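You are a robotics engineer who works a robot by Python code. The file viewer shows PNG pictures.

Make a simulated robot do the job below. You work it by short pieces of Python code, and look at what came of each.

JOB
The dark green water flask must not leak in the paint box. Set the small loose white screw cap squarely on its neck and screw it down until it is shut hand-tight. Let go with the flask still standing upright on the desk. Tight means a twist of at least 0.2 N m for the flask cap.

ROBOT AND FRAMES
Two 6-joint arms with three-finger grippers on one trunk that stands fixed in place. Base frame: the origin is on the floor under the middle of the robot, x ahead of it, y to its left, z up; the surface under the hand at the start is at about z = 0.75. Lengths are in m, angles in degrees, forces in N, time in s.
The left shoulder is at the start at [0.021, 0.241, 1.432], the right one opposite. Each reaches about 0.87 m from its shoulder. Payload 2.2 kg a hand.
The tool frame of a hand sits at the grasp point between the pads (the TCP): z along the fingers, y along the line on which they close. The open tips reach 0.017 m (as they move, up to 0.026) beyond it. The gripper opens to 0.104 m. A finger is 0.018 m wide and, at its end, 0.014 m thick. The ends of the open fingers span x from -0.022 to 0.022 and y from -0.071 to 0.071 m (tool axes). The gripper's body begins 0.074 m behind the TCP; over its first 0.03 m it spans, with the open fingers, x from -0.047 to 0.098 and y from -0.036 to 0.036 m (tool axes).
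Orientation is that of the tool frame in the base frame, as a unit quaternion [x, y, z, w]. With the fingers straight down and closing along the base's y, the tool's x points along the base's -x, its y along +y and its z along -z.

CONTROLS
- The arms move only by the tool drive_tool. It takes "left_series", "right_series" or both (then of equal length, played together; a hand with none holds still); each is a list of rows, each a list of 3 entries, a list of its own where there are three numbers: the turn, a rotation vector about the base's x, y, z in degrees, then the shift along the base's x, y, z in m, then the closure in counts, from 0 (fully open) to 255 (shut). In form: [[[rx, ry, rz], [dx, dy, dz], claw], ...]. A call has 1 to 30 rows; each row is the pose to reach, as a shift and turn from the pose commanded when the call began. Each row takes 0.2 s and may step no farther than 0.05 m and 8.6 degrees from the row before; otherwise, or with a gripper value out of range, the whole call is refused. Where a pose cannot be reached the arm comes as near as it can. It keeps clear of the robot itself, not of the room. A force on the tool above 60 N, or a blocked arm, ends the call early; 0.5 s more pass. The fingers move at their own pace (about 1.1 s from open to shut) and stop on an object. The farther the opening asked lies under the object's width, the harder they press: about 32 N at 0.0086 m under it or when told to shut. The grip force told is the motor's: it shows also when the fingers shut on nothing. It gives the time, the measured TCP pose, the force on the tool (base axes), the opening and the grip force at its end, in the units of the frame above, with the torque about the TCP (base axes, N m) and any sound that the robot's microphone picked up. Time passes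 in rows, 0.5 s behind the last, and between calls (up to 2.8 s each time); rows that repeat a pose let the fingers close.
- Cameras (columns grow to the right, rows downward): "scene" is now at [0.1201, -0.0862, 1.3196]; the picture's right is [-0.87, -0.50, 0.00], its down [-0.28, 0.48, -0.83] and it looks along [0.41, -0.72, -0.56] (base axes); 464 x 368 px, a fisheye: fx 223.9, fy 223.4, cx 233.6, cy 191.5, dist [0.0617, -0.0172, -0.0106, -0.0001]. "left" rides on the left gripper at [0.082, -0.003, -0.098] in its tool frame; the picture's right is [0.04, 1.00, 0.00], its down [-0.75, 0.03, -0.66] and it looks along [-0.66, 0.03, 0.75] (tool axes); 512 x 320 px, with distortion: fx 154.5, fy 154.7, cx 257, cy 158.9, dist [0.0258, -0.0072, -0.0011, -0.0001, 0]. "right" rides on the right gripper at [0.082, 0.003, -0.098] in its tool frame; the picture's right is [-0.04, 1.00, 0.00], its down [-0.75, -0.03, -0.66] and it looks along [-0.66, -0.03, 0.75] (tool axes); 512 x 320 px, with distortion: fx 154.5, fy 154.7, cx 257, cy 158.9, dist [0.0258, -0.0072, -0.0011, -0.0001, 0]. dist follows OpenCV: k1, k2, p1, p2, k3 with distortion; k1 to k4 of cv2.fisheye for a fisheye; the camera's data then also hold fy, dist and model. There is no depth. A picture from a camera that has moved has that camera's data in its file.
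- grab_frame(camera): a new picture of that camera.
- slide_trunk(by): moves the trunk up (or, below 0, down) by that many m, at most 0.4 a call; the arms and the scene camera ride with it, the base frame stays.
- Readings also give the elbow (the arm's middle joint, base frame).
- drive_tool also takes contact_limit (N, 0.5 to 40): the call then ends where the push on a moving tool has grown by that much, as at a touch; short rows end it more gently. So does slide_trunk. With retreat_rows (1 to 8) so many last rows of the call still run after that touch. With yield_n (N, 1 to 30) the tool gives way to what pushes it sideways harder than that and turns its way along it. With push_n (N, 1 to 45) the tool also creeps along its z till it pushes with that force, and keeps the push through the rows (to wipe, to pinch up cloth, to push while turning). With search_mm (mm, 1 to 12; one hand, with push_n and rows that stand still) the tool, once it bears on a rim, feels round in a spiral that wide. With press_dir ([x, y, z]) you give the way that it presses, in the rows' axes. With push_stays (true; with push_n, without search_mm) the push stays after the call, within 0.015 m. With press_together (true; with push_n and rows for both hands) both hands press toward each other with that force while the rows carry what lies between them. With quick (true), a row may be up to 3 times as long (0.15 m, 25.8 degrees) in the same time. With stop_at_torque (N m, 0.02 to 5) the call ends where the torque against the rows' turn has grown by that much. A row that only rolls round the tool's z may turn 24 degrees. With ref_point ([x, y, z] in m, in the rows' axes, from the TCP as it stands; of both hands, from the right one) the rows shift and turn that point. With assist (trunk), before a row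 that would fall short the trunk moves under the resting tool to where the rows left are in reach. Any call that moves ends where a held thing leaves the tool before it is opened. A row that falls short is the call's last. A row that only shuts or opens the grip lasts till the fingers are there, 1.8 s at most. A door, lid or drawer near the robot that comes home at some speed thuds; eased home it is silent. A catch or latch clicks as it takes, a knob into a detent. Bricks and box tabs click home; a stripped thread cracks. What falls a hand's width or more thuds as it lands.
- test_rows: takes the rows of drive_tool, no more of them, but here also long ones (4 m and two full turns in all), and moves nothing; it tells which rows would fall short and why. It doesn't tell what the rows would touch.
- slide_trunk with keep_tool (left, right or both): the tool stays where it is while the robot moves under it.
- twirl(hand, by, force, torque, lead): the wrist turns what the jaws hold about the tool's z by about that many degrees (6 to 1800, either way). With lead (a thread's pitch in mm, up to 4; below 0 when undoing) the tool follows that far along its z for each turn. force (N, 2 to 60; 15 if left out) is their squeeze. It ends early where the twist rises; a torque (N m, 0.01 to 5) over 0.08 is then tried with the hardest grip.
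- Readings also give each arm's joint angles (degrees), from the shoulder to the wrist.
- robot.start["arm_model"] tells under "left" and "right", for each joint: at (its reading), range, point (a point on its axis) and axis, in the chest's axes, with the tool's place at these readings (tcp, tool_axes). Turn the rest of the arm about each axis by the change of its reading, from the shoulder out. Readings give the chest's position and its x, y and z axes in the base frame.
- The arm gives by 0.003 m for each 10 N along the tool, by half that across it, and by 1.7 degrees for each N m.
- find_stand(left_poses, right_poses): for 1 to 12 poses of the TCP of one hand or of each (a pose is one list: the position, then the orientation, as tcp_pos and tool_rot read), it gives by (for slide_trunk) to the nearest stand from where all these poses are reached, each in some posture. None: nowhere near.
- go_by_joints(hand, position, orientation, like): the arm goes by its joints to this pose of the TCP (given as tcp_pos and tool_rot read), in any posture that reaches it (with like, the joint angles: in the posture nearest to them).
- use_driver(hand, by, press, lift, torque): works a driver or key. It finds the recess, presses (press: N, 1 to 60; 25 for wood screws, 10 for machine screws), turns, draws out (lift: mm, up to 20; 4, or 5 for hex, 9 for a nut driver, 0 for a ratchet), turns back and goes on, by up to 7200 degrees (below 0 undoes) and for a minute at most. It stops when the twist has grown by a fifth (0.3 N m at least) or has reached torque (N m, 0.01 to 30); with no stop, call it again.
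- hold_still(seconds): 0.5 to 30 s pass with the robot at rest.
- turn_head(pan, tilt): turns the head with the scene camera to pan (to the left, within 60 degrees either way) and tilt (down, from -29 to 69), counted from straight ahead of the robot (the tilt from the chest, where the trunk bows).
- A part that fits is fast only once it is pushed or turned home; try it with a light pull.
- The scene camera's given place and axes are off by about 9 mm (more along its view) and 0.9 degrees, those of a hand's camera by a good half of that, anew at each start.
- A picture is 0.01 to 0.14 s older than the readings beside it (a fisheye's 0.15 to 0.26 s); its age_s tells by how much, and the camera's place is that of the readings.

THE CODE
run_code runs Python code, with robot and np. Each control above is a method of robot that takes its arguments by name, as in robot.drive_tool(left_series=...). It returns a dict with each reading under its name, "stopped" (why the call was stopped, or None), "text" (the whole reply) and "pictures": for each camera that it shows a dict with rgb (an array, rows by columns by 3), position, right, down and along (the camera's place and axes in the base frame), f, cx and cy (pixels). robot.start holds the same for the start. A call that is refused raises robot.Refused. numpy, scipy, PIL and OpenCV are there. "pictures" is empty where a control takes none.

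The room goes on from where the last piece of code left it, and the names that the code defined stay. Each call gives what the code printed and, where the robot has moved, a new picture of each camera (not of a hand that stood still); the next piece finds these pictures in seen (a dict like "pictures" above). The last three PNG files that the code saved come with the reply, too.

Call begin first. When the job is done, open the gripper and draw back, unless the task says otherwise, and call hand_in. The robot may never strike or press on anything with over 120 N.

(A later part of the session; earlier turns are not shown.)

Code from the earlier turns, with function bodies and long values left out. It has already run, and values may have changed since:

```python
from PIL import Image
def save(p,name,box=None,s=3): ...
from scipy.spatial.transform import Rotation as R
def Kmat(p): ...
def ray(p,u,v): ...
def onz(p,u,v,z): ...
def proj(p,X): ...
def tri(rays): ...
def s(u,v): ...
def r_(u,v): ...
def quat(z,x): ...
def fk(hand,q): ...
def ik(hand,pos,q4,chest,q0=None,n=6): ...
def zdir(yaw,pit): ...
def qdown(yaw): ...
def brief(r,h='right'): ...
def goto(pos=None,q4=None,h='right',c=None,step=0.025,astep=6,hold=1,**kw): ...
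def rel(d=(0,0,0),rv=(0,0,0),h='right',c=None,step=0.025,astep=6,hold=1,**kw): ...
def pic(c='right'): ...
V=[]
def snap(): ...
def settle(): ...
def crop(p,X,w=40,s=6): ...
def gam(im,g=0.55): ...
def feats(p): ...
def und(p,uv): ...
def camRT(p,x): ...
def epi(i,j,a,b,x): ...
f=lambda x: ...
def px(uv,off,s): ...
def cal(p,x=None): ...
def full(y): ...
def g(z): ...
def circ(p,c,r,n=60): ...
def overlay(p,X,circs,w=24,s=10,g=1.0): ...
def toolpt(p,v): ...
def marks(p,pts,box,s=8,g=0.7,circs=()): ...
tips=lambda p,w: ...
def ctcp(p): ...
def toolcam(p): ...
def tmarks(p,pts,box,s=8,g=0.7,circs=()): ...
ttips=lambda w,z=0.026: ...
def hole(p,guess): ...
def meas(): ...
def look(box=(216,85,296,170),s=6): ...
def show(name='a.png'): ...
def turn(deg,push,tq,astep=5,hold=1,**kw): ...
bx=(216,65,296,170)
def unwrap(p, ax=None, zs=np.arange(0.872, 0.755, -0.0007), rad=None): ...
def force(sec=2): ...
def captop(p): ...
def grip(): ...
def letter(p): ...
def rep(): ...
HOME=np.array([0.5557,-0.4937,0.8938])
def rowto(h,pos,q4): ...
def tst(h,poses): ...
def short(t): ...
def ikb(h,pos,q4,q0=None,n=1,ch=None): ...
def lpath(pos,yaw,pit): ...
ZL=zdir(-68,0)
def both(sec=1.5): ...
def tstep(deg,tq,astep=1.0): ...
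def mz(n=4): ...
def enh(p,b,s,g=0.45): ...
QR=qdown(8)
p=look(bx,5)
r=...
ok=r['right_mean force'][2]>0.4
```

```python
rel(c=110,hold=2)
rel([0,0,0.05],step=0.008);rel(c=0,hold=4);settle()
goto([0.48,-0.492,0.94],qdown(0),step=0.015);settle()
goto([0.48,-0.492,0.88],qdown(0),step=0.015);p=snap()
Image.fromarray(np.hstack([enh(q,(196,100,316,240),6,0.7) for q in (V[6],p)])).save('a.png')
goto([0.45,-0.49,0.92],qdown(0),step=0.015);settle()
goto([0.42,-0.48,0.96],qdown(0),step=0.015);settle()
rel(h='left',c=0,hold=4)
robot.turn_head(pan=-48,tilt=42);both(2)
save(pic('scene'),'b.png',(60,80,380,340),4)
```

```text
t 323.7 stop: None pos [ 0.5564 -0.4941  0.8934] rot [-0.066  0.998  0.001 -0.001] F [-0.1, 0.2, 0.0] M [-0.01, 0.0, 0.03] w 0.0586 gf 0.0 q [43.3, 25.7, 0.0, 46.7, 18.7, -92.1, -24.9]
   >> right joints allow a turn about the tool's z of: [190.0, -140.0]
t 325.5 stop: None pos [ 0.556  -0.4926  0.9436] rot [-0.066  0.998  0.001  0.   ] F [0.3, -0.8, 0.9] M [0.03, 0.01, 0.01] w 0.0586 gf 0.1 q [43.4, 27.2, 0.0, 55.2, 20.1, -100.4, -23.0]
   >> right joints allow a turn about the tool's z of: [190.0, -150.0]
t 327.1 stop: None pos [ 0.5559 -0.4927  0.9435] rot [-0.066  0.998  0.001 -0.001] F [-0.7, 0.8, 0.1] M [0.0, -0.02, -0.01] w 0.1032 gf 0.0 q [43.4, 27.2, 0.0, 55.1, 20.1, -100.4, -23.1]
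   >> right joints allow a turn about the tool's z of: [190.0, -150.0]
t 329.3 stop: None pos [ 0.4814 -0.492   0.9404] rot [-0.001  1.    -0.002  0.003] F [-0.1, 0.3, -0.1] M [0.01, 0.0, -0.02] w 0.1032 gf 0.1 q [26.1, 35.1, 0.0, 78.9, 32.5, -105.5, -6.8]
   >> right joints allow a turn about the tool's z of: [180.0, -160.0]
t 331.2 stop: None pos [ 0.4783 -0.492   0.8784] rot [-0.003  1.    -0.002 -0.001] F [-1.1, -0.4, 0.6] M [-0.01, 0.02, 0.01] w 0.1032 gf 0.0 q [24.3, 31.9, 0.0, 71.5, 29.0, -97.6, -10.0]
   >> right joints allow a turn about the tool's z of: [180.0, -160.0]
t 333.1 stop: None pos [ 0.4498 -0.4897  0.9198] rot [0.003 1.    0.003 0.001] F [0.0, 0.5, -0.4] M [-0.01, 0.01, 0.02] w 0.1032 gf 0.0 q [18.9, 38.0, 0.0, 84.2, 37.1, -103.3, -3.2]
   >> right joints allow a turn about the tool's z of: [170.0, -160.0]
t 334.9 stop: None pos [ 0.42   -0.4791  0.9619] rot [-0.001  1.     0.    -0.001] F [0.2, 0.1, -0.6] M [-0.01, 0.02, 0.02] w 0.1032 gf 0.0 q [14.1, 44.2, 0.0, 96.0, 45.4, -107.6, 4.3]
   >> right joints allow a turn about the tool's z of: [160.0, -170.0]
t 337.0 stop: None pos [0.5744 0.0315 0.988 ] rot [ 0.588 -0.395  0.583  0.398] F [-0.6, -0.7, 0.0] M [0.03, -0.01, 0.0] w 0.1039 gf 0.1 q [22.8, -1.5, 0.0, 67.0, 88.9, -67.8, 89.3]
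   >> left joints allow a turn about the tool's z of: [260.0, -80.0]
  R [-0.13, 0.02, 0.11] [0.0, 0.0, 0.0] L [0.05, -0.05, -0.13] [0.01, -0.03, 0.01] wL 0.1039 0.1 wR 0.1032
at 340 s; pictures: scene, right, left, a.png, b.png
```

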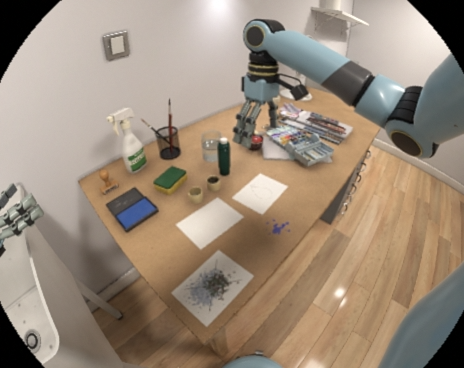

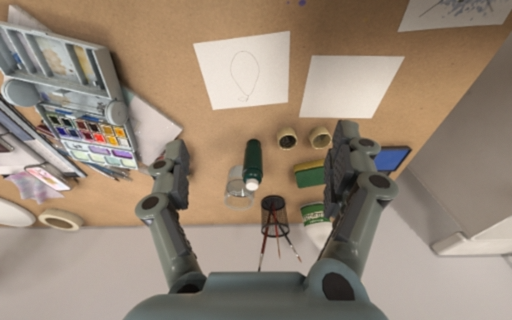

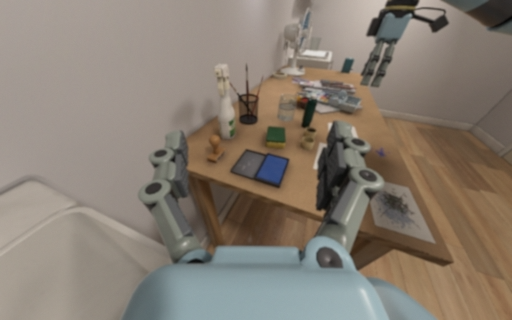

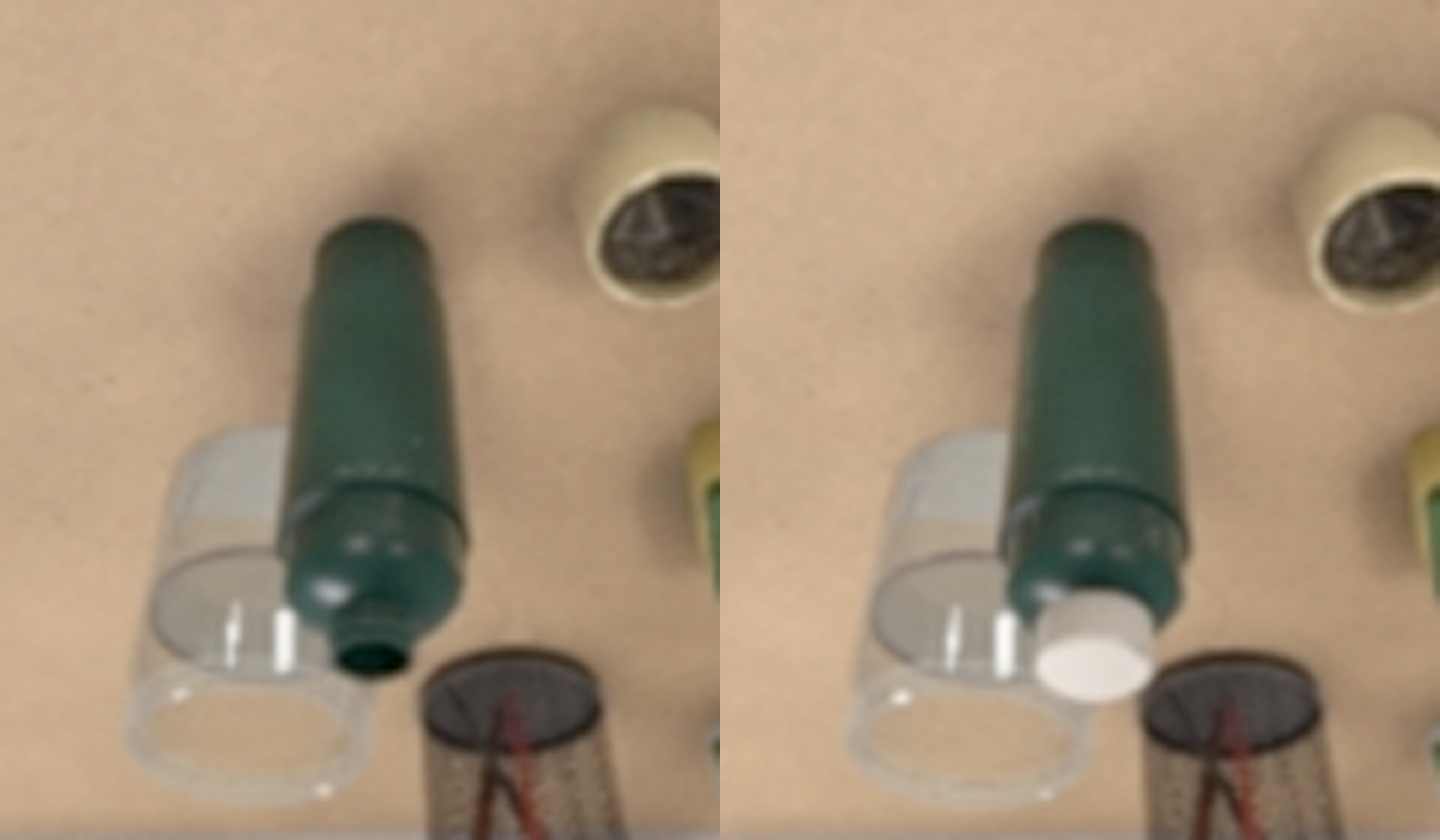

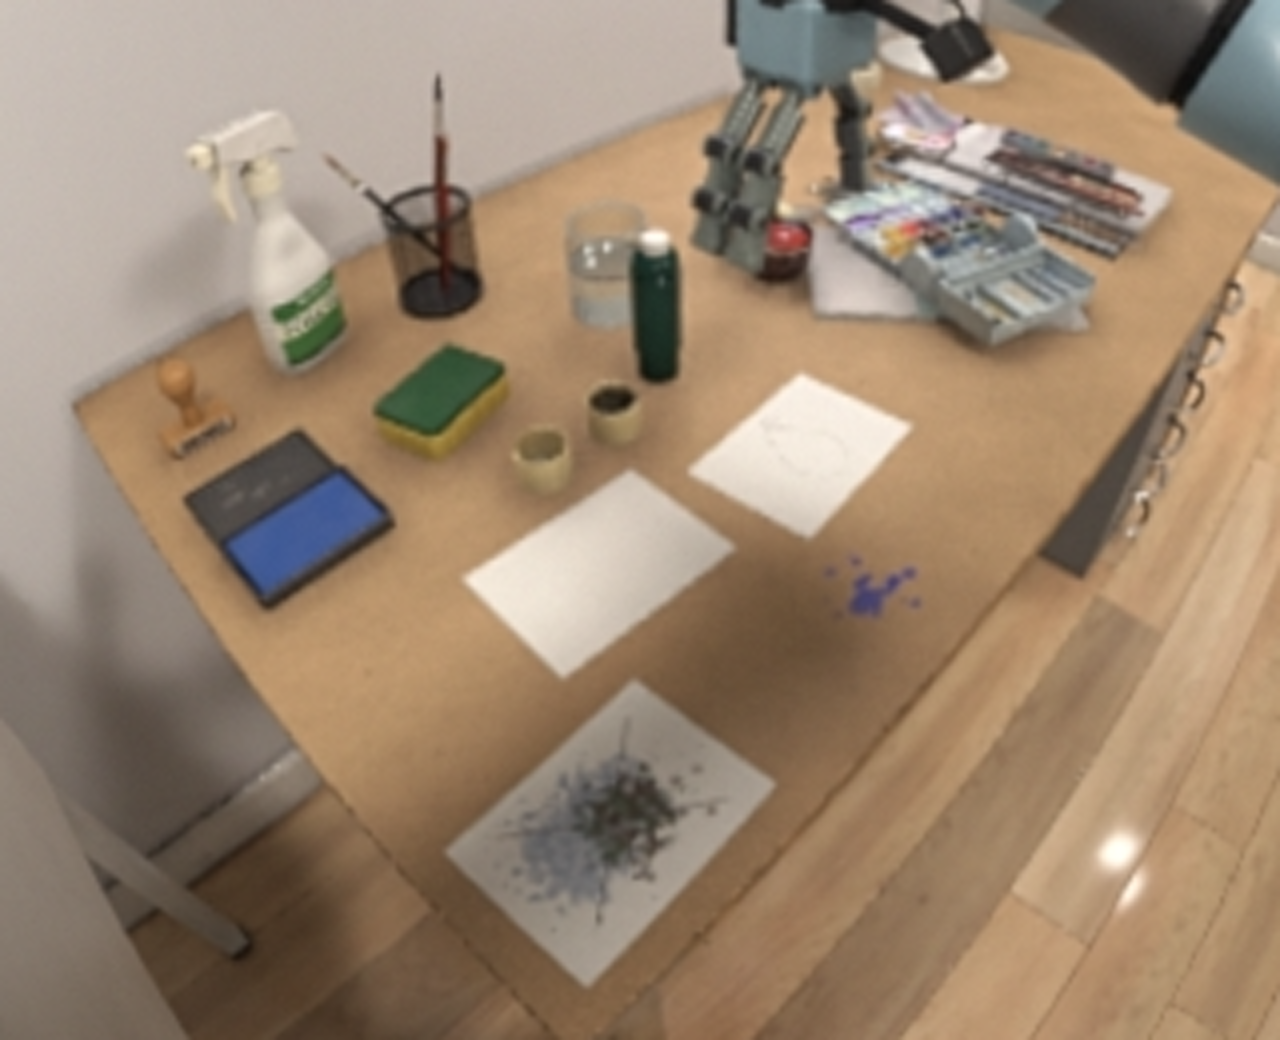

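Request:
hand_in()

```text
Handed in.
```

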